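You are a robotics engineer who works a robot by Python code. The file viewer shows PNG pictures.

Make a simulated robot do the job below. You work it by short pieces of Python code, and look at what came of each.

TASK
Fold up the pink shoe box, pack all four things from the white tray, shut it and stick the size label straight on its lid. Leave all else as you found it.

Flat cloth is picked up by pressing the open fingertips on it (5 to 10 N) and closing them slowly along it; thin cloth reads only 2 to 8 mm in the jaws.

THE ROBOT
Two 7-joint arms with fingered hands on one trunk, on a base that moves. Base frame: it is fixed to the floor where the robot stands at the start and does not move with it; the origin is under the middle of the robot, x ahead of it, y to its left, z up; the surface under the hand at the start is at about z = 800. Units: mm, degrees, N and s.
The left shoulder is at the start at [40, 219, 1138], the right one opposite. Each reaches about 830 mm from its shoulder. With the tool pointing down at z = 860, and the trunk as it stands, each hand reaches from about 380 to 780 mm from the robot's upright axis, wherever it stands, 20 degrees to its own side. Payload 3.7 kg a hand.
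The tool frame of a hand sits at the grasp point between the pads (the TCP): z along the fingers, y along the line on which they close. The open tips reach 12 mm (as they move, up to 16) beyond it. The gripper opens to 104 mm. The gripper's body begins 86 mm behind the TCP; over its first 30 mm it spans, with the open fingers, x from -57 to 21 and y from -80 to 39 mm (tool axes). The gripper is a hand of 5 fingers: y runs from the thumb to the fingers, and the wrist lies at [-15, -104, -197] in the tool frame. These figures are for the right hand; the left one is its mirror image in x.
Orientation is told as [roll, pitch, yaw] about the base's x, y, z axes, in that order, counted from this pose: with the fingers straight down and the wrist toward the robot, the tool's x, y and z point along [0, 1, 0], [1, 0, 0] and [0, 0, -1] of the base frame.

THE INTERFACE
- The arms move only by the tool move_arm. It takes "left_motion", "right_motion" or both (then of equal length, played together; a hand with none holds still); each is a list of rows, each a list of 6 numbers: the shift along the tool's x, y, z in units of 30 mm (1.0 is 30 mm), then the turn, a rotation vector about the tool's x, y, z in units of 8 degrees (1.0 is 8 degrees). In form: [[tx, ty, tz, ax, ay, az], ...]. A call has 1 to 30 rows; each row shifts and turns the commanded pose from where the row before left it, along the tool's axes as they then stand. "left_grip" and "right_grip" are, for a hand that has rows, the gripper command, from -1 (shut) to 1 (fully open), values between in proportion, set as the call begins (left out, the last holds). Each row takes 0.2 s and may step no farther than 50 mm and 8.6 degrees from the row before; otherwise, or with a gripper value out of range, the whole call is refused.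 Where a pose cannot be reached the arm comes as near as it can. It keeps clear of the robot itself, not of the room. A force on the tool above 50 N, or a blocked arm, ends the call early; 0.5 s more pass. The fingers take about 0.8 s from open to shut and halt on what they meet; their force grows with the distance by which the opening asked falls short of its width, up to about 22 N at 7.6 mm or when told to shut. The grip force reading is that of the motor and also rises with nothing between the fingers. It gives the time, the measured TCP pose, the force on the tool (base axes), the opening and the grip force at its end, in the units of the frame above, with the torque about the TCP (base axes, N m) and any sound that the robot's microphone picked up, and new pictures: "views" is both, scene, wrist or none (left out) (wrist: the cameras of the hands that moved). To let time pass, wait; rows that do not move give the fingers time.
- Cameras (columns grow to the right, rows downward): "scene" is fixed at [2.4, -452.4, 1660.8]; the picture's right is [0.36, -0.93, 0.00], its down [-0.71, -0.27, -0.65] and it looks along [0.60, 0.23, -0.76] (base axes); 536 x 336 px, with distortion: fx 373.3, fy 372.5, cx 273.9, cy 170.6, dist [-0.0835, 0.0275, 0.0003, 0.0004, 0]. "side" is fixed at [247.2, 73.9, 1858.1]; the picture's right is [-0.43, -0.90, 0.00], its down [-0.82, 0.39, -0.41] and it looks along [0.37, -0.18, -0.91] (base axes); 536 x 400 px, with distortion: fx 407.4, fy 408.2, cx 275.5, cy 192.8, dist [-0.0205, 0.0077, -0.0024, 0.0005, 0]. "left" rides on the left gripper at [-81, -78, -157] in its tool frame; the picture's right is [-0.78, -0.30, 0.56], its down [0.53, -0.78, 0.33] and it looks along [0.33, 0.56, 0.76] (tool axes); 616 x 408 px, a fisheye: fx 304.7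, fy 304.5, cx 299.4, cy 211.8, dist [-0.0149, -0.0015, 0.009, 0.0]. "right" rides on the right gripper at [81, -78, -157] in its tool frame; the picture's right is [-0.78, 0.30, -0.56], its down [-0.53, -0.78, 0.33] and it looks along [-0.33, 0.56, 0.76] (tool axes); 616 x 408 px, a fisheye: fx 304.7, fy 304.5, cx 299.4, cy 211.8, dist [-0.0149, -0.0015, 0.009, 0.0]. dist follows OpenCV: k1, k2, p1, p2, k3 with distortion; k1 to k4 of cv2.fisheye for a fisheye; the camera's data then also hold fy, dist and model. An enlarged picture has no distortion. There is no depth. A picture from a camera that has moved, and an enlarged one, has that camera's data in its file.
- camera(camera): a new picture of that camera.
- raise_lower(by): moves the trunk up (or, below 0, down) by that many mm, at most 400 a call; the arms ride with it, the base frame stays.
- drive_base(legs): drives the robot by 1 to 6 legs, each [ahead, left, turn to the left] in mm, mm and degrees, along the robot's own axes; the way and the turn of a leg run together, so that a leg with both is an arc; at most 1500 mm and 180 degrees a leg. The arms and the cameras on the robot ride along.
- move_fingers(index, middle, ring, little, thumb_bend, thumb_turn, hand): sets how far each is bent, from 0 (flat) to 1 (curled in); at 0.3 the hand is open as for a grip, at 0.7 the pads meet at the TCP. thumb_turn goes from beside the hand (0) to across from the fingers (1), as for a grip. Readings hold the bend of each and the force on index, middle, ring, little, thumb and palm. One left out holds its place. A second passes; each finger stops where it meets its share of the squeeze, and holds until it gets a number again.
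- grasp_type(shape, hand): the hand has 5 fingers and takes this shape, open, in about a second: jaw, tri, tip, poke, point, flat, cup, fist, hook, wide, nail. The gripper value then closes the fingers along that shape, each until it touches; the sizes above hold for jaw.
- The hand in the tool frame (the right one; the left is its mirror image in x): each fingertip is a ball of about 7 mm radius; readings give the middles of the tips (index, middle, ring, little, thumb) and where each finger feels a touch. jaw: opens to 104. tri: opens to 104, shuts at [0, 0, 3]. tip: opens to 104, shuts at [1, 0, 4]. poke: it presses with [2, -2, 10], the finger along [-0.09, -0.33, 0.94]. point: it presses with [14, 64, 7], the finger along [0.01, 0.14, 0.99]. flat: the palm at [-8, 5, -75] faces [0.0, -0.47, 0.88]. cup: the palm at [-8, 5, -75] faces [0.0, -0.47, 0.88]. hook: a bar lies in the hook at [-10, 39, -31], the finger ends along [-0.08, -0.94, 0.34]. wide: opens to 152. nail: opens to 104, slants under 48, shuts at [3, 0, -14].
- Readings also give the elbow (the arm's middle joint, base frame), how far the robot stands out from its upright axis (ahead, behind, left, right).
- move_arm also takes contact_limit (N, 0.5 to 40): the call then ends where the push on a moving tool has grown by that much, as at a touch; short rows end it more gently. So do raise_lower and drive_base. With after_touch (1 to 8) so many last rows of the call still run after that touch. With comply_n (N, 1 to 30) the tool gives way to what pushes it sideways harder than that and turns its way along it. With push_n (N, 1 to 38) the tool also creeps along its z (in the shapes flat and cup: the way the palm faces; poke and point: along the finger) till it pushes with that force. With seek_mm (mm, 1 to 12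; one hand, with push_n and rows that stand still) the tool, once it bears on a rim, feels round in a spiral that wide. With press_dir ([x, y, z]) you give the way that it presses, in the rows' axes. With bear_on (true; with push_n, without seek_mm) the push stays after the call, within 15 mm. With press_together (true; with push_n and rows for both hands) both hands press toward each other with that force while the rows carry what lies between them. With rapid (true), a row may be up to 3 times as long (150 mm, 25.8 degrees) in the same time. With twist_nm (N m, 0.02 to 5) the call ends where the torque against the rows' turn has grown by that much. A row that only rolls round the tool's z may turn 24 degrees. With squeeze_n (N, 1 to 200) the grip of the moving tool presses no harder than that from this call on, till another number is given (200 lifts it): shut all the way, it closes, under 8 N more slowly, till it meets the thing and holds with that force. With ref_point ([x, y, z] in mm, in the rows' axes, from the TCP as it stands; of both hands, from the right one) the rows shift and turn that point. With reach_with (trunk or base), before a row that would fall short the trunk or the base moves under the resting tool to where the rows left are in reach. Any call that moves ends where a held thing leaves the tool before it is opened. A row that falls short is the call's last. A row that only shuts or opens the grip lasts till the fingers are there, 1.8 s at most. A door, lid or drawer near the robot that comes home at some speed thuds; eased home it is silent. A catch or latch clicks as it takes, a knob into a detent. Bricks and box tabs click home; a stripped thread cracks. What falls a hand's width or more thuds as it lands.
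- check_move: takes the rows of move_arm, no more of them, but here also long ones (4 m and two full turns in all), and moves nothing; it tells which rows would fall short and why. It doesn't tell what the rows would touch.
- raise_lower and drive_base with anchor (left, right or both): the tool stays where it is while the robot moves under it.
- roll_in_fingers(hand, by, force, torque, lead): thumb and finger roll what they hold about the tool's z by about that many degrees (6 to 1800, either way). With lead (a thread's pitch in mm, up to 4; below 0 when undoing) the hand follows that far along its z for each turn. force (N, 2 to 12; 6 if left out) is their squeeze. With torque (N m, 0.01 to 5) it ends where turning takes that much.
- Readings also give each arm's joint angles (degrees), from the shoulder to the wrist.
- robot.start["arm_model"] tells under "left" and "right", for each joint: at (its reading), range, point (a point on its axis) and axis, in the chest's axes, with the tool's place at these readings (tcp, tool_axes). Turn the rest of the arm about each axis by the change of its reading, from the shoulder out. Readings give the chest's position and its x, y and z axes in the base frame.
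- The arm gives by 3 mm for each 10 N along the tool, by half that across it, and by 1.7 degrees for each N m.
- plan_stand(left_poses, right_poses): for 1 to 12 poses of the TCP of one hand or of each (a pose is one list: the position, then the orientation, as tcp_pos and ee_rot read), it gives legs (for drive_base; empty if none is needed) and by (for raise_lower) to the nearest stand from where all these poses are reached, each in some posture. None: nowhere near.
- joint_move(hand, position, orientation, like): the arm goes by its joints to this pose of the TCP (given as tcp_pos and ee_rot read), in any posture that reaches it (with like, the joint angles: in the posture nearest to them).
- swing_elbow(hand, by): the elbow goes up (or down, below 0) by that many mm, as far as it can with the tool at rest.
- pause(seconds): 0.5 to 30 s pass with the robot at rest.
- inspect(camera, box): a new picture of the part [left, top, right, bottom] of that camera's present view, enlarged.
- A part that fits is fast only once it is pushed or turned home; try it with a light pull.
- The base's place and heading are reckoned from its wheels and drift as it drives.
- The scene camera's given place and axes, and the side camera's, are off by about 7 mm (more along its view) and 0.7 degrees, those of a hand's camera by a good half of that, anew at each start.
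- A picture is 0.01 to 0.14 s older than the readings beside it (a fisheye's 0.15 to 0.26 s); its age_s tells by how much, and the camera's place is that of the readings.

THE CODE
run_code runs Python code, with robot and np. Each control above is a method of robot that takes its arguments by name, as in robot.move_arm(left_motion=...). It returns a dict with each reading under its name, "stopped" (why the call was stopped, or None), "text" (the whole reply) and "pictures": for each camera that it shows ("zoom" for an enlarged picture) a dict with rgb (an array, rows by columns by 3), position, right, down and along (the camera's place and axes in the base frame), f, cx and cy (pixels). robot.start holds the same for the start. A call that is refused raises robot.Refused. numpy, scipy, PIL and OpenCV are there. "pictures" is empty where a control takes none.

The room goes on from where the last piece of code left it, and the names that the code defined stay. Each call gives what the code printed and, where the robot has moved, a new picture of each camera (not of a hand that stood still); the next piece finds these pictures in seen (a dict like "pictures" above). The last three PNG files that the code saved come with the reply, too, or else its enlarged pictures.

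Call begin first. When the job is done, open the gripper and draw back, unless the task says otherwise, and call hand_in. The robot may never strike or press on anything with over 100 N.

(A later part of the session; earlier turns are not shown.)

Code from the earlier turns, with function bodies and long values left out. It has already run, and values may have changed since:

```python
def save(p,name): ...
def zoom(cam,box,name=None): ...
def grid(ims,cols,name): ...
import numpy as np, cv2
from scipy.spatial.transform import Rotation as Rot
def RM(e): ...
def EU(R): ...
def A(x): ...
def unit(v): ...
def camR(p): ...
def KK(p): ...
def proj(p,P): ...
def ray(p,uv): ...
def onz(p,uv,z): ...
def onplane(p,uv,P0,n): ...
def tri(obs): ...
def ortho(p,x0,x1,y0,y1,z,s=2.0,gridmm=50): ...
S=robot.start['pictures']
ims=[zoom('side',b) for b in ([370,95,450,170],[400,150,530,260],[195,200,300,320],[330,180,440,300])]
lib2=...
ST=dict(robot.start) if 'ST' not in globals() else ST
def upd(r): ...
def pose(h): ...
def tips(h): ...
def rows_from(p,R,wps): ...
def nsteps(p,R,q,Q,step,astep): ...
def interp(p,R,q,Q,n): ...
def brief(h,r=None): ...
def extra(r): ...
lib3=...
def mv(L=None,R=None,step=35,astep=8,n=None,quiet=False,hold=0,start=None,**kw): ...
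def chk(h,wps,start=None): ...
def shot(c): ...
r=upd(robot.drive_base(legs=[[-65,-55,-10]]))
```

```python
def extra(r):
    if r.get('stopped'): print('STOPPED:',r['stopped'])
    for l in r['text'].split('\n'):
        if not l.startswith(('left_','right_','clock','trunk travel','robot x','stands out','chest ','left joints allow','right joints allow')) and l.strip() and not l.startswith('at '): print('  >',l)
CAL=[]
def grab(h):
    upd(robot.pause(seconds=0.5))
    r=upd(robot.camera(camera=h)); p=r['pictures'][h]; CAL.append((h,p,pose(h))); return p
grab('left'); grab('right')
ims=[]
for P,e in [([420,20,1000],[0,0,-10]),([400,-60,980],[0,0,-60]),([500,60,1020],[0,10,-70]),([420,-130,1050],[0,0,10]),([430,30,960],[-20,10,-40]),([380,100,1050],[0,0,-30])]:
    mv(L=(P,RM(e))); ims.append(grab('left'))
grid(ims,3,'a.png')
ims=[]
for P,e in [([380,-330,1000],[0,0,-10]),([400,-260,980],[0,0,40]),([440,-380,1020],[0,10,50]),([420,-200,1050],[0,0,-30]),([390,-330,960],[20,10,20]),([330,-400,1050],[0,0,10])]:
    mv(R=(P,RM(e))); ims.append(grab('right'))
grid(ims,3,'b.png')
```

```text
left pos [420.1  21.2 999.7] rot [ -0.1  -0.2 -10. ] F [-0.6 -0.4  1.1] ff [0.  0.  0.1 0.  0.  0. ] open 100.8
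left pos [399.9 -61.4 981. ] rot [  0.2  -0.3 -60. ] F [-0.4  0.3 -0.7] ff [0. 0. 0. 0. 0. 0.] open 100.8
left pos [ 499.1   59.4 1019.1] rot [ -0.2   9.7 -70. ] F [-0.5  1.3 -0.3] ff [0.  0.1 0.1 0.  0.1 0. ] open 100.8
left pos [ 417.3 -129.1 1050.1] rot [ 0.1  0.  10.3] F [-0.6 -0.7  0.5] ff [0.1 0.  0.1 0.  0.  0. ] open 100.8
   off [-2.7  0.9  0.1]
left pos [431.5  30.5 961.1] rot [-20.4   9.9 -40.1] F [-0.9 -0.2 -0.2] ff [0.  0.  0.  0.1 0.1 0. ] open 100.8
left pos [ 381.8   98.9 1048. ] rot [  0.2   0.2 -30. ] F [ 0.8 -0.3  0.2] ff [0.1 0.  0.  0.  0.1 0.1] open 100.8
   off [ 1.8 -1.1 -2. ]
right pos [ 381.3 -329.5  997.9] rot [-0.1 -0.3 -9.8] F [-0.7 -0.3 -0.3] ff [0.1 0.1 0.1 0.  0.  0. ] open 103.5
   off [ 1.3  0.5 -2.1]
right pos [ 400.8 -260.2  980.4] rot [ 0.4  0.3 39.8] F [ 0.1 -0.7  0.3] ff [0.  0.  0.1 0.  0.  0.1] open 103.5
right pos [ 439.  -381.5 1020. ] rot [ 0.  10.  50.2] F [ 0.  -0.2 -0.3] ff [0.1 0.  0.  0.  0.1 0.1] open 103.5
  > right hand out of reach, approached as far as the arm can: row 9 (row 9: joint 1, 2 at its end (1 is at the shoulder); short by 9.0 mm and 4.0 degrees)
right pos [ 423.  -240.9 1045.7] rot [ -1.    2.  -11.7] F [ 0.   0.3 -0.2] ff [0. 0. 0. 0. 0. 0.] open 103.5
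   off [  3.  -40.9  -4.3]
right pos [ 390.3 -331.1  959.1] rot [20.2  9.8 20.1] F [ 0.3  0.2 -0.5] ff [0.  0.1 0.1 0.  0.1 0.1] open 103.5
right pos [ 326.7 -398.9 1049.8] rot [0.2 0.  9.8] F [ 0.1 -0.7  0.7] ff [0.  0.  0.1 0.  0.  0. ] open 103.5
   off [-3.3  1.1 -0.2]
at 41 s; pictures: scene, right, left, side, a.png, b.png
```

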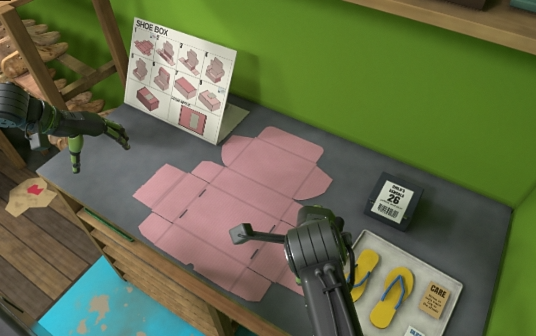

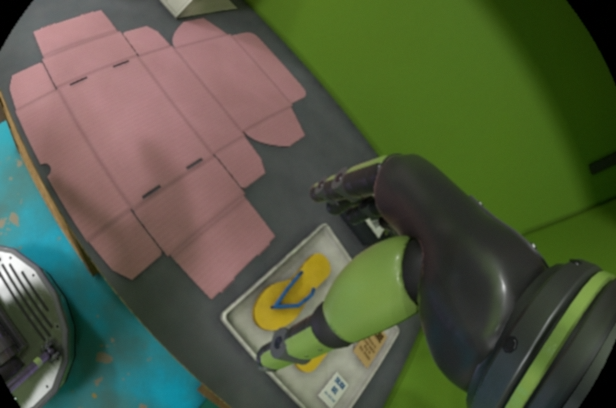

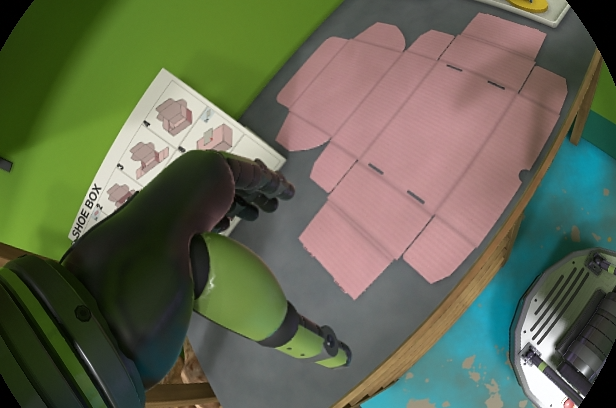

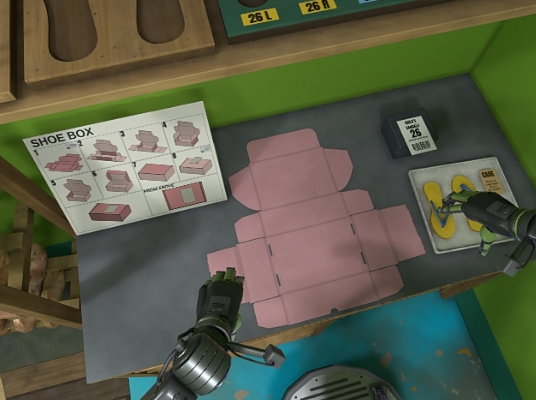

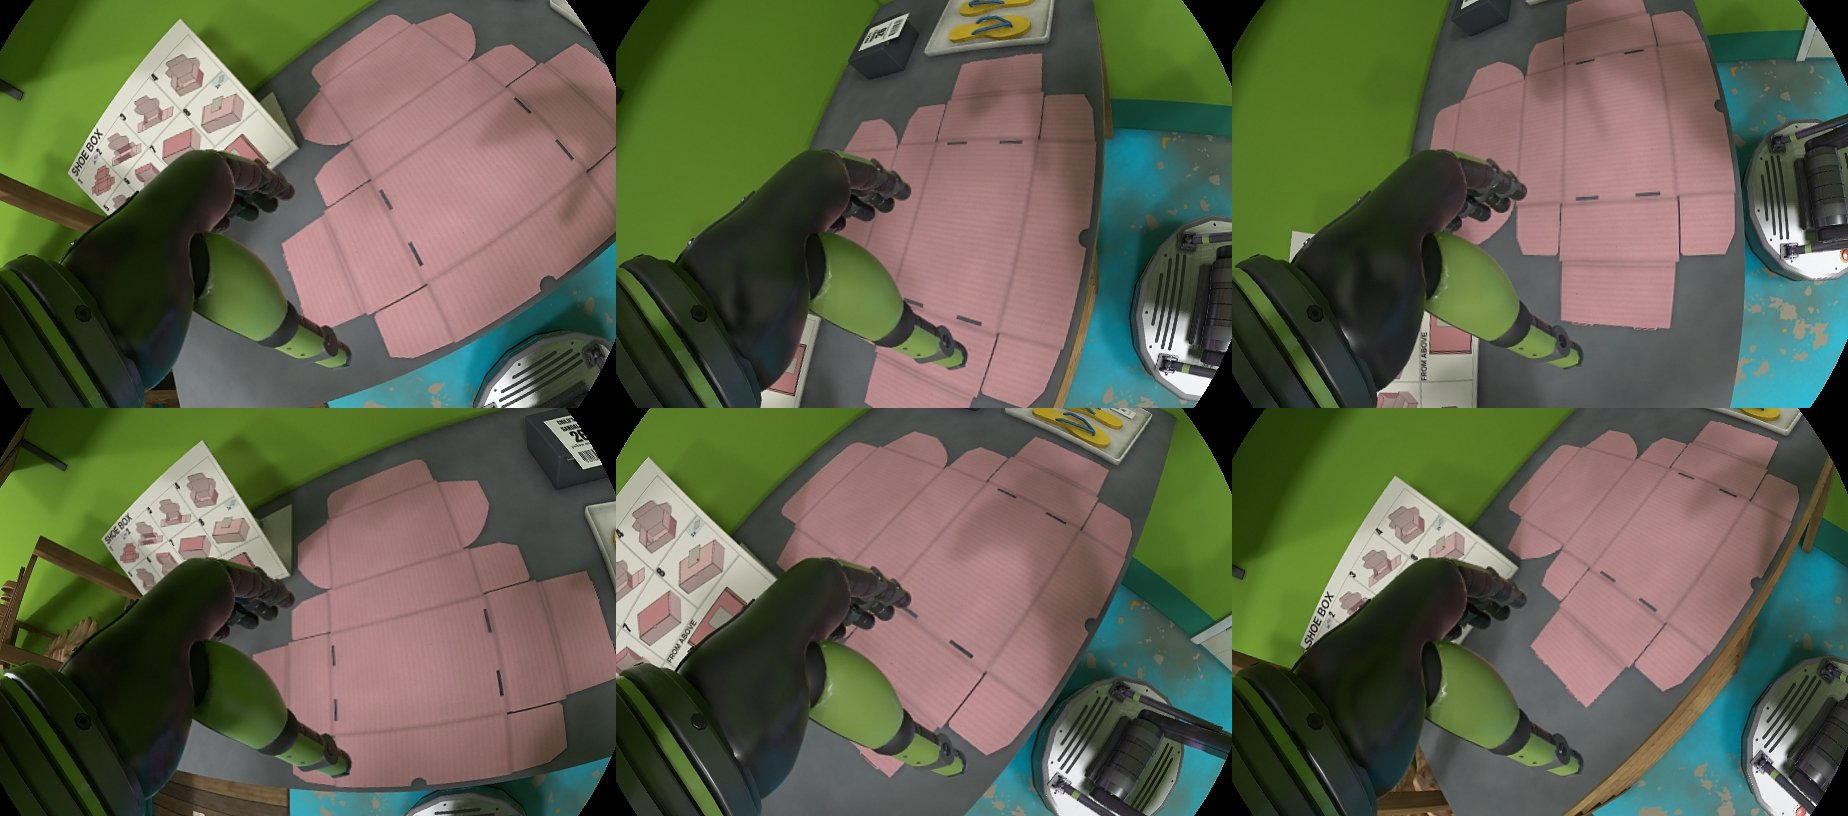

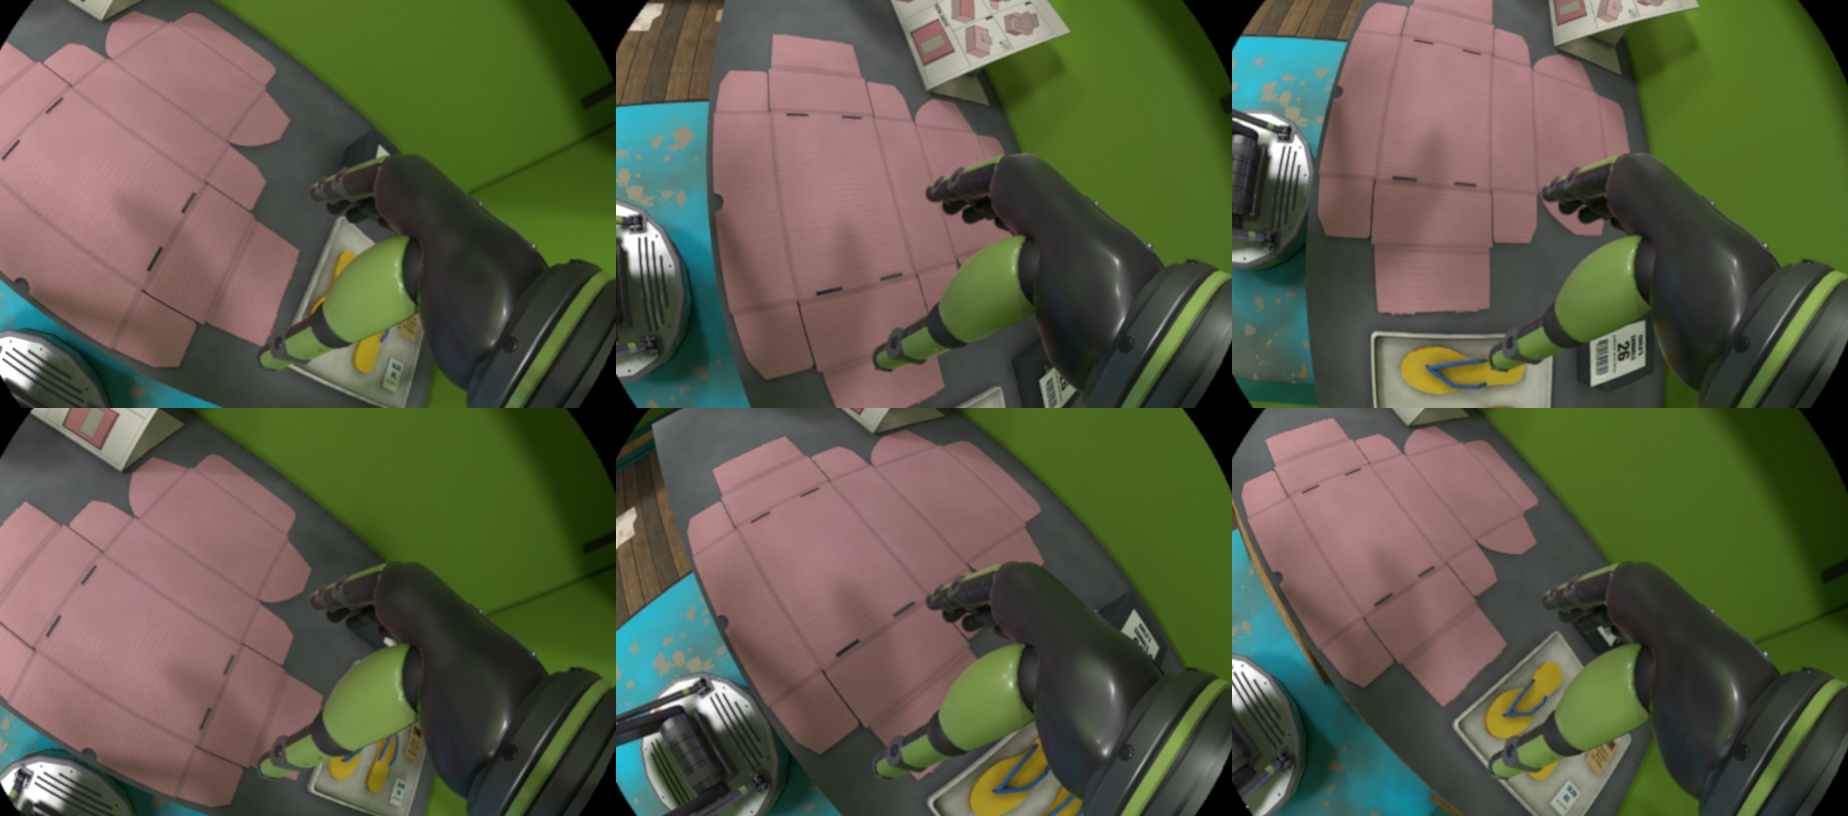

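```python
from scipy.optimize import least_squares
def patch(p,x,y,z,half,s=2):
    return ortho(p,x-half,x+half,y-half,y+half,z,s,0)
def feat(im):
    f=im.astype(np.float32); g=cv2.GaussianBlur(f[...,0],(0,0),1.5); return np.log(g+10)
ref=S['left']
px=[(394,478),(372,604),(745,540),(722,667),(516,800),(150,386),(1003,540),(965,760),(905,197),(362,100),(888,413),(815,833),(770,365),(432,302),(762,484),(398,417),(355,661),(720,728),(880,510),(276,399),(810,135),(242,645)]
FP=[(850-v/1.5,220-u/1.5) for u,v in px]
views=[(h,p,T) for h,p,T in CAL]+[('side',shot('side'),None),('scene',shot('scene'),None)]
OBS=[]
for vi,(h,p,T) in enumerate(views):
    for fi,(x,y) in enumerate(FP):
        t=feat(patch(ref,x,y,800,22)); uv0=proj(p,[x,y,800])[0]
        H,W_=p['rgb'].shape[:2]
        if not(15<uv0[0]<W_-15 and 15<uv0[1]<H-15): continue
        im=feat(patch(p,x,y,800,47))
        m=cv2.matchTemplate(im,t,cv2.TM_CCOEFF_NORMED); _,mx,_,(c,r_)=cv2.minMaxLoc(m)
        if mx<0.85 or c in(0,m.shape[1]-1) or r_ in (0,m.shape[0]-1): continue
        dc=0.5*(m[r_,c-1]-m[r_,c+1])/(m[r_,c-1]-2*m[r_,c]+m[r_,c+1]); dr=0.5*(m[r_-1,c]-m[r_+1,c])/(m[r_-1,c]-2*m[r_,c]+m[r_+1,c])
        X=x-(r_+dr-50)/2; Y=y-(c+dc-50)/2
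        OBS.append((vi,fi,proj(p,[X,Y,800])[0]))
print(len(OBS),np.bincount([o[0] for o in OBS]))
def corr(p,c):
    q=dict(p); Rc=camR(p); q['position']=A(p['position'])+c[:3]@Rc
    Rn=Rot.from_rotvec(np.radians(c[3:])).as_matrix().T@Rc
    q['right'],q['down'],q['along']=Rn; return q
names=['left','right','side','scene']
def res(v):
    cs={n:v[6*i:6*i+6] for i,n in enumerate(names)}; z=v[24]; P=np.c_[v[25:].reshape(-1,2),np.full(len(FP),z)]
    out=[]
    for vi,(h,p,T) in enumerate(views):
        o=[o for o in OBS if o[0]==vi]
        if o: out.append((proj(corr(p,cs[h]),P[[k[1] for k in o]])-A([k[2] for k in o])).ravel())
    out+= [cs[n]/A([5,5,5,.5,.5,.5])*0.4*(1 if n in('left','right') else 0.4) for n in names]
    return np.concatenate(out)
v0=np.r_[np.zeros(24),800,A(FP).ravel()]
sol=least_squares(res,v0,loss='soft_l1',f_scale=0.5)
np.set_printoptions(precision=2)
print(sol.x[:24].reshape(4,6),sol.x[24],np.median(abs(sol.fun)),np.sort(abs(sol.fun))[-10:])
print((sol.x[25:].reshape(-1,2)-A(FP)).T)
np.set_printoptions(precision=1)
```

```text
268 [20 18 17 14 14 16 14 20 15 17 16 18 15 18 21 15]
[[ 1.92  2.22  5.07 -0.39  0.01  0.37]
 [-3.75  2.56  6.09 -0.09 -0.08 -0.13]
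 [ 2.26  1.31 -3.29 -0.51 -0.04 -0.09]
 [12.26  7.92  1.8   0.   -0.21 -0.05]] 801.0612857288321 0.20453435933971598 [ 1.11  1.24  1.34  1.82  2.08  2.12  2.16  2.35  4.48 12.43]
[[ -7.4   -5.7   -7.43  -5.06  -2.87  -8.27  -7.85  -5.44 -13.09 -12.36  -9.27  -3.48 -10.43  -9.76  -8.25  -8.16  -5.    -4.57  -8.21  -8.11 -13.92  -4.59]
 [  0.37   0.51   5.07   4.56   2.48  -2.07   8.92   8.6    7.02  -1.08   6.95   5.92   5.45   0.38   5.35   0.47   0.61   4.68   6.66  -1.05   5.29  -0.4 ]]
at 41 s; pictures: none, as the robot has not moved
```

```python
CC={n:sol.x[6*i:6*i+6].copy() for i,n in enumerate(names)}
def shot(c):
    r=upd(robot.camera(camera=c)); return corr(r['pictures'][c],CC[c])
def zoom(cam,box,name=None):
    base=robot.camera(camera=cam)['pictures'][cam]
    p=robot.inspect(camera=cam,box=[int(round(b)) for b in box])['pictures']['zoom']
    b2=corr(base,CC[cam]); M=camR(base).T@camR(b2)
    q=dict(p); q['position']=b2['position']; q['right'],q['down'],q['along']=camR(p)@M
    if name: save(q,name)
    return q
def zoomat(cam,P,half,name=None):
    """enlarge about the world point P, half = half width in mm"""
    b=shot(cam); uv=proj(b,P)[0]; d=np.linalg.norm(A(P)-b['position']); w=b['f']*half/d
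    H,W=b['rgb'].shape[:2]; hh=w*(H/W if cam in('side','scene') else 1)
    w=min(w,W/2-1); hh=min(hh,H/2-1)
    cx=np.clip(uv[0],w,W-w); cy=np.clip(uv[1],hh,H-hh)
    return zoom(cam,[cx-w,cy-hh,cx+w,cy+hh],name)
upd(robot.grasp_type(shape='nail',hand='right'))
mv(R=([430,-260,1080],RM([0,0,-10])),L=([440,-40,1000],RM([-50,0,-40])))
ims=[]
for g in (1,-0.2,-0.7):
    r=upd(robot.move_arm(right_motion=[[0]*6]*5,right_grip=g)); print(g,r['right_opening'],r['right_bend'],r['right_fingertips'])
    ims.append(zoomat('left',pose('right')[0]+[0,0,30],90))
ims.append(zoomat('right',pose('right')[0],40))
grid(ims,2,'a.png')
```

```text
left pos [439.8 -39.1 999.5] rot [-50.1  -0.2 -39.8] F [-0.1  0.1  0.9] ff [0.  0.  0.  0.  0.1 0.1] open 100.8
right pos [ 433.3 -259.  1078.9] rot [-0.2  0.1 -9.9] F [-0.5 -0.6 -0.3] ff [0.  0.  0.1 0.  0.  0. ] open 104.0
   off [ 3.3  1.  -1.1]
1 104.0 [0.3, 0.93, 0.95, 0.96, 0.3, 0.97] [[0.4, 58.1, 1.6], [-8.9, -3.8, -46.1], [-25.7, -7.0, -54.9], [-35.5, -8.3, -61.3], [0.0, -60.6, 1.9]]
-0.2 42.3 [0.64, 0.93, 0.95, 0.96, 0.42, 1.0] [[0.5, 27.6, -13.8], [-8.9, -3.8, -46.1], [-25.7, -7.0, -54.9], [-35.5, -8.3, -61.3], [1.3, -28.4, -14.1]]
-0.7 15.9 [0.73, 0.93, 0.95, 0.96, 0.5, 1.0] [[3.8, 15.0, -13.6], [-8.9, -3.8, -46.1], [-25.7, -7.0, -54.9], [-35.4, -7.5, -62.5], [2.0, -16.4, -15.2]]
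at 50 s; pictures: scene, right, left, side, a.png
```

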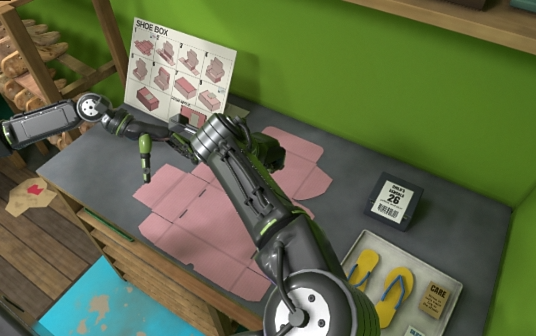

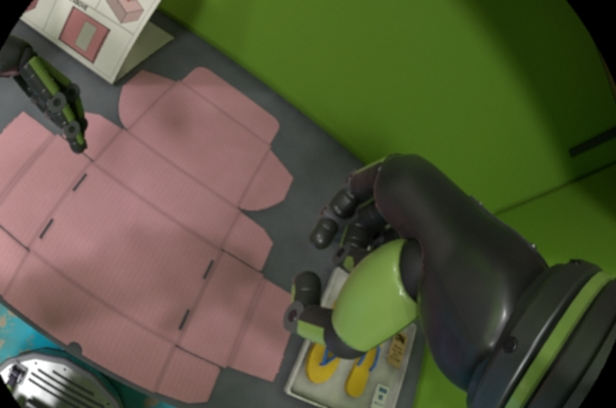

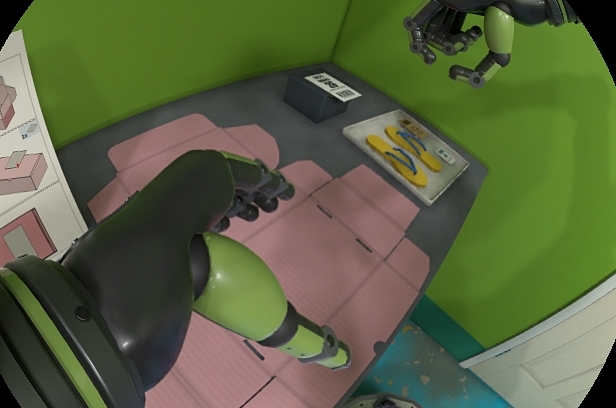

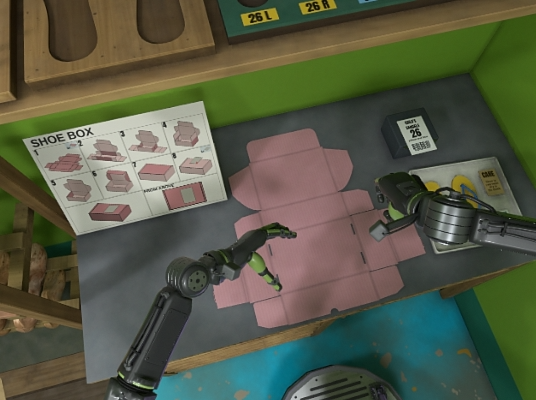

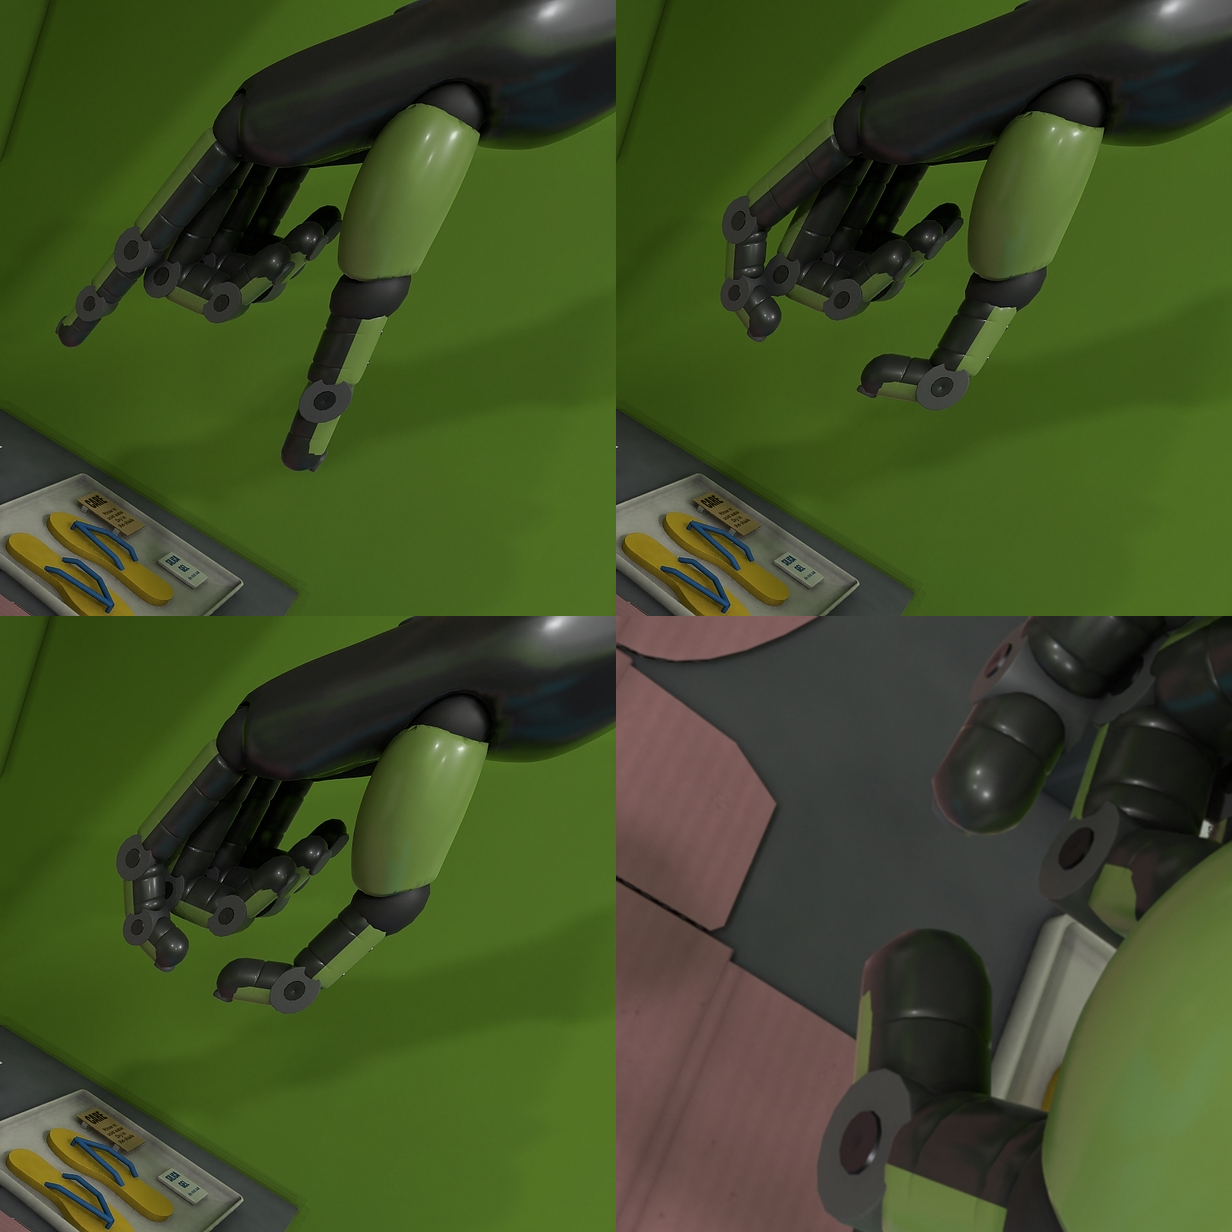

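```python
r=upd(robot.move_arm(right_motion=[[0]*6]*5,right_grip=-0.15)); print(r['right_opening'],r['right_bend'],r['right_fingertips'])
# bring left camera level with right fingertips
mv(L=([440,-90,960],RM([-62,0,-35])))
def sideview(cam,h,half=45,s=6,cen=(0,0,-20),x=0):
    p,R=pose(h); z=zoomat(cam,p+R@A(cen),half*1.25)
    ys=np.arange(cen[1]+half,cen[1]-half,-1/s); zs=np.arange(cen[2]-half,cen[2]+half,1/s)
    Y,Z=np.meshgrid(ys,zs); P=p+np.stack([np.full(Y.size,x),Y.ravel(),Z.ravel()],1)@R.T
    uv=proj(z,P).astype(np.float32).reshape(Y.shape+(2,))
    im=cv2.remap(z['rgb'],uv[...,0],uv[...,1],cv2.INTER_CUBIC)
    im=np.clip((im/255.)**0.6*255,0,255).astype(np.uint8)
    g=10 if half<70 else 20
    for y in range(-200,200,g):
        c=int((cen[1]+half-y)*s)
        if 0<=c<im.shape[1]: im[::5,c]=(255,255,0); cv2.putText(im,str(y),(c+2,12),0,0.4,(255,255,255),1)
        r_=int((y-cen[2]+half)*s)
        if 0<=r_<im.shape[0]: im[r_,::5]=(255,255,0); cv2.putText(im,str(y),(2,r_-2),0,0.4,(255,255,255),1)
    for t in ST[h+'_fingertips']: cv2.circle(im,(int((cen[1]+half-t[1])*s),int((t[2]-cen[2]+half)*s)),int(7*s),(255,0,0),1)
    print('cam in tool',R.T@(z['position']-p))
    return im
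save(sideview('left','right',55,9),'a.png')
save(sideview('left','right',120,4,cen=(0,-20,-70)),'b.png')
```

```text
43.8 [0.62, 0.93, 0.95, 0.96, 0.41, 1.0] [[0.4, 29.1, -13.6], [-8.9, -3.8, -46.1], [-25.7, -7.0, -54.9], [-35.4, -7.5, -62.5], [2.2, -29.5, -15.3]]
left pos [438.5 -89.1 958.6] rot [-62.2   0.3 -35. ] F [0.3 0.7 0.1] ff [0.1 0.  0.1 0.  0.1 0. ] open 100.8
   off [-1.5  0.9 -1.4]
cam in tool [289.1 -49.9 -22.5]
cam in tool [289.1 -49.9 -22.5]
at 53 s; pictures: scene, right, left, side, a.png, b.png
```

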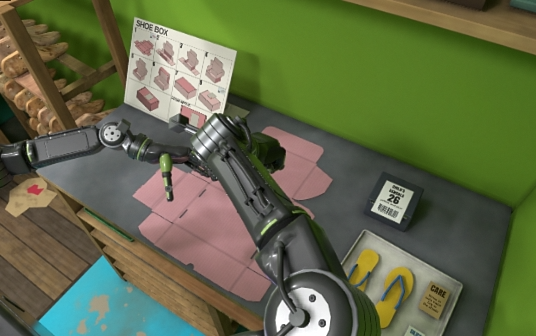

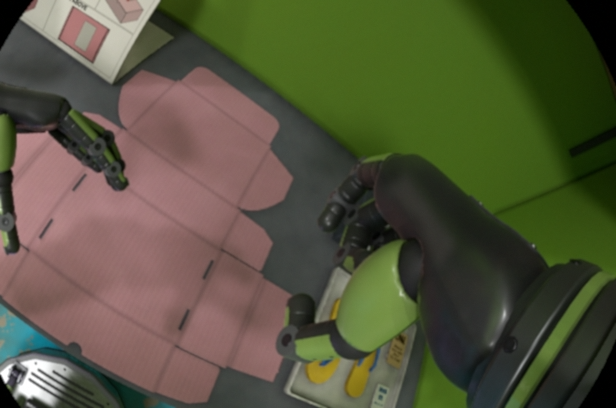

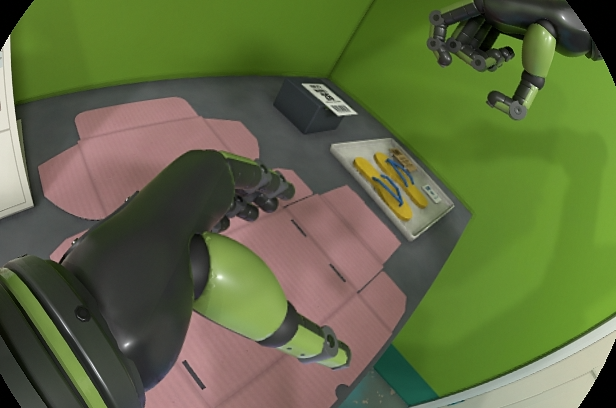

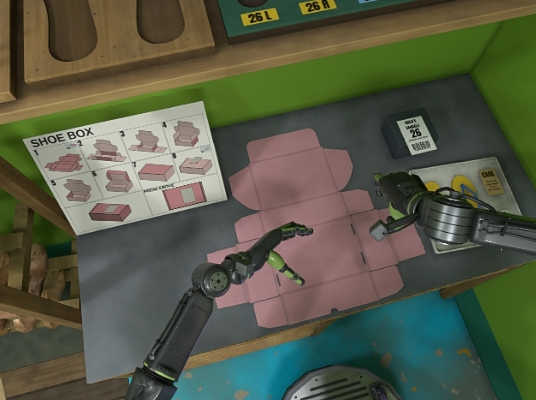

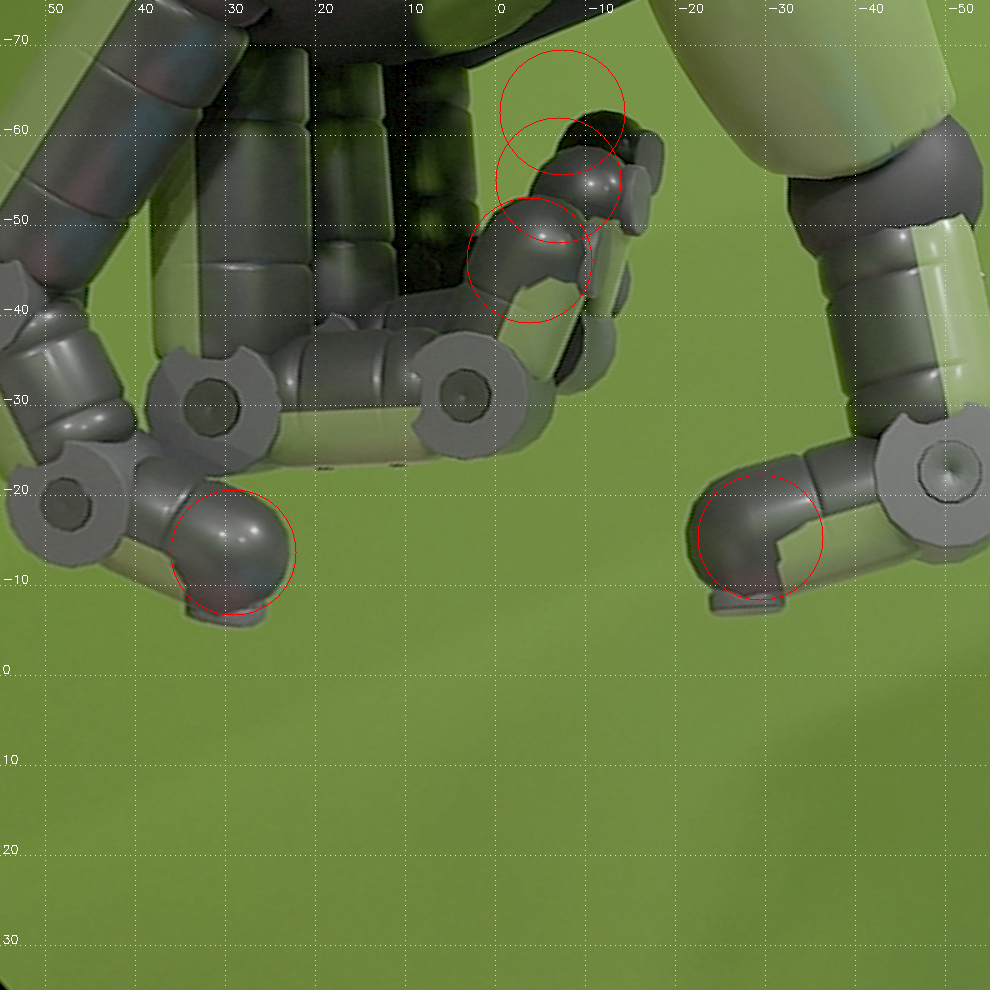

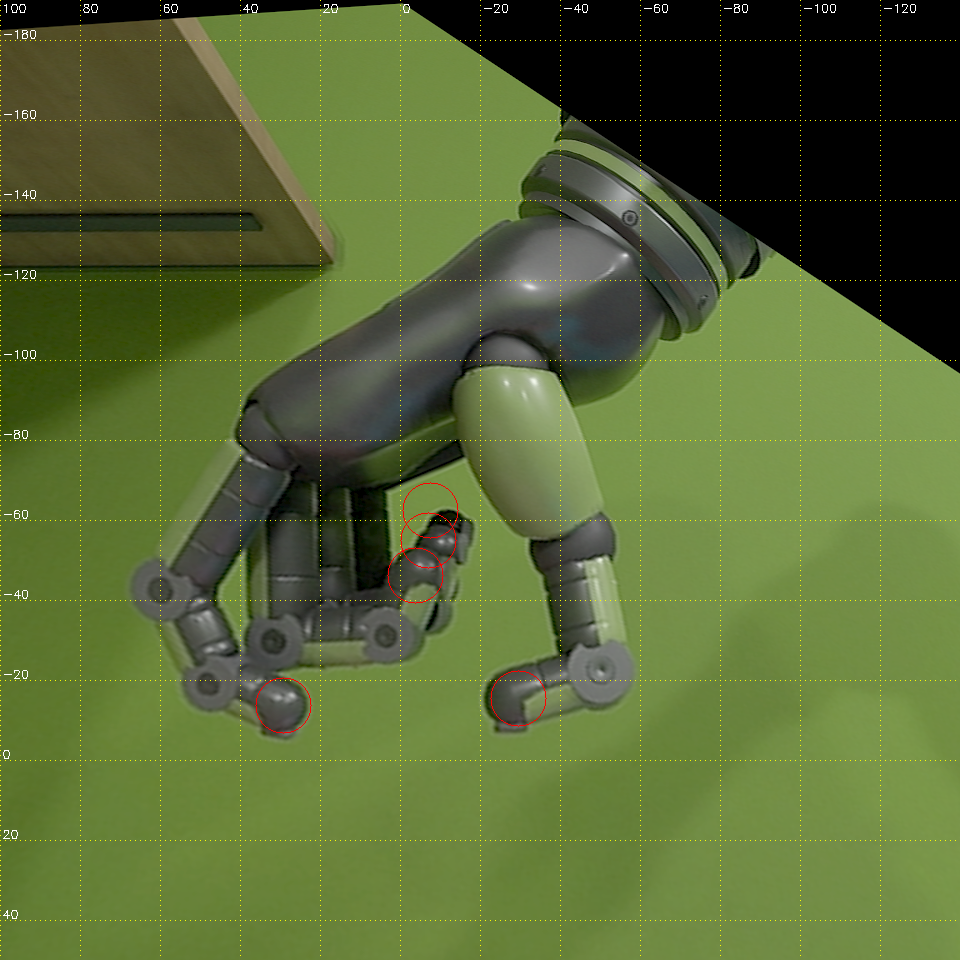

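```python
mv(R=([340,-400,1050],RM([0,0,10])),L=([420,20,1010],RM([0,0,-22])))
BOX=dict(c=A([460.5,-146,800.]),yaw=-10.0)
def BR(): return Rot.from_euler('z',BOX['yaw'],degrees=True).as_matrix()
def W(b): return A(b)@BR().T+BOX['c']
def Bx(w): return (A(w)-BOX['c'])@BR()
def borth(ps,u0,u1,v0,v1,z,s=3,g=20,gam=1):
    if isinstance(ps,dict): ps=[ps]
    us=np.arange(u1,u0,-1/s); vs=np.arange(v1,v0,-1/s); V,U=np.meshgrid(vs,us)
    P=W(np.stack([U.ravel(),V.ravel(),np.full(U.size,z)],1)); im=np.zeros(U.shape+(3,),np.uint8)
    for p in ps:
        uv=proj(p,P).astype(np.float32).reshape(U.shape+(2,)); H,W_=p['rgb'].shape[:2]
        m=(uv[...,0]>1)&(uv[...,0]<W_-2)&(uv[...,1]>1)&(uv[...,1]<H-2)
        im[m]=cv2.remap(p['rgb'],uv[...,0],uv[...,1],cv2.INTER_CUBIC)[m]
    im=np.clip((im/255.)**gam*255,0,255).astype(np.uint8)
    if g:
        for k in range(-1000,1000,g):
            r_=int(round((u1-k)*s)); c=int(round((v1-k)*s))
            if 0<=r_<im.shape[0]: im[r_,::6]=(255,255,0); cv2.putText(im,str(k),(2,r_-2),0,0.4,(255,255,255),1)
            if 0<=c<im.shape[1]: im[::6,c]=(255,255,0); cv2.putText(im,str(k),(c+2,12),0,0.4,(255,255,255),1)
    return im
Z=[shot('left')]+[zoomat('left',W([u,v,0]),100) for u in (300,150,0,-100) for v in (-230,-80,80,220)]
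save(borth(Z,-180,100,-10,310,1,4),'a.png')
save(borth(Z,-180,100,-310,10,1,4),'b.png')
save(borth(Z,60,400,-220,220,1,3),'c.png')
```

```text
left pos [ 422.    18.7 1014. ] rot [  0.1  -0.4 -22.2] F [ 1.4 -0.1  0.6] ff [0.  0.1 0.  0.  0.  0. ] open 100.8
   off [ 2.  -1.3  4. ]
right pos [ 340.2 -399.4 1050.6] rot [-0.3 -0.2  9.7] F [-0.2 -0.5  0.4] ff [0.  0.  0.  0.1 0.1 0. ] open 43.8
at 55 s; pictures: scene, right, left, side, a.png, b.png, c.png
```

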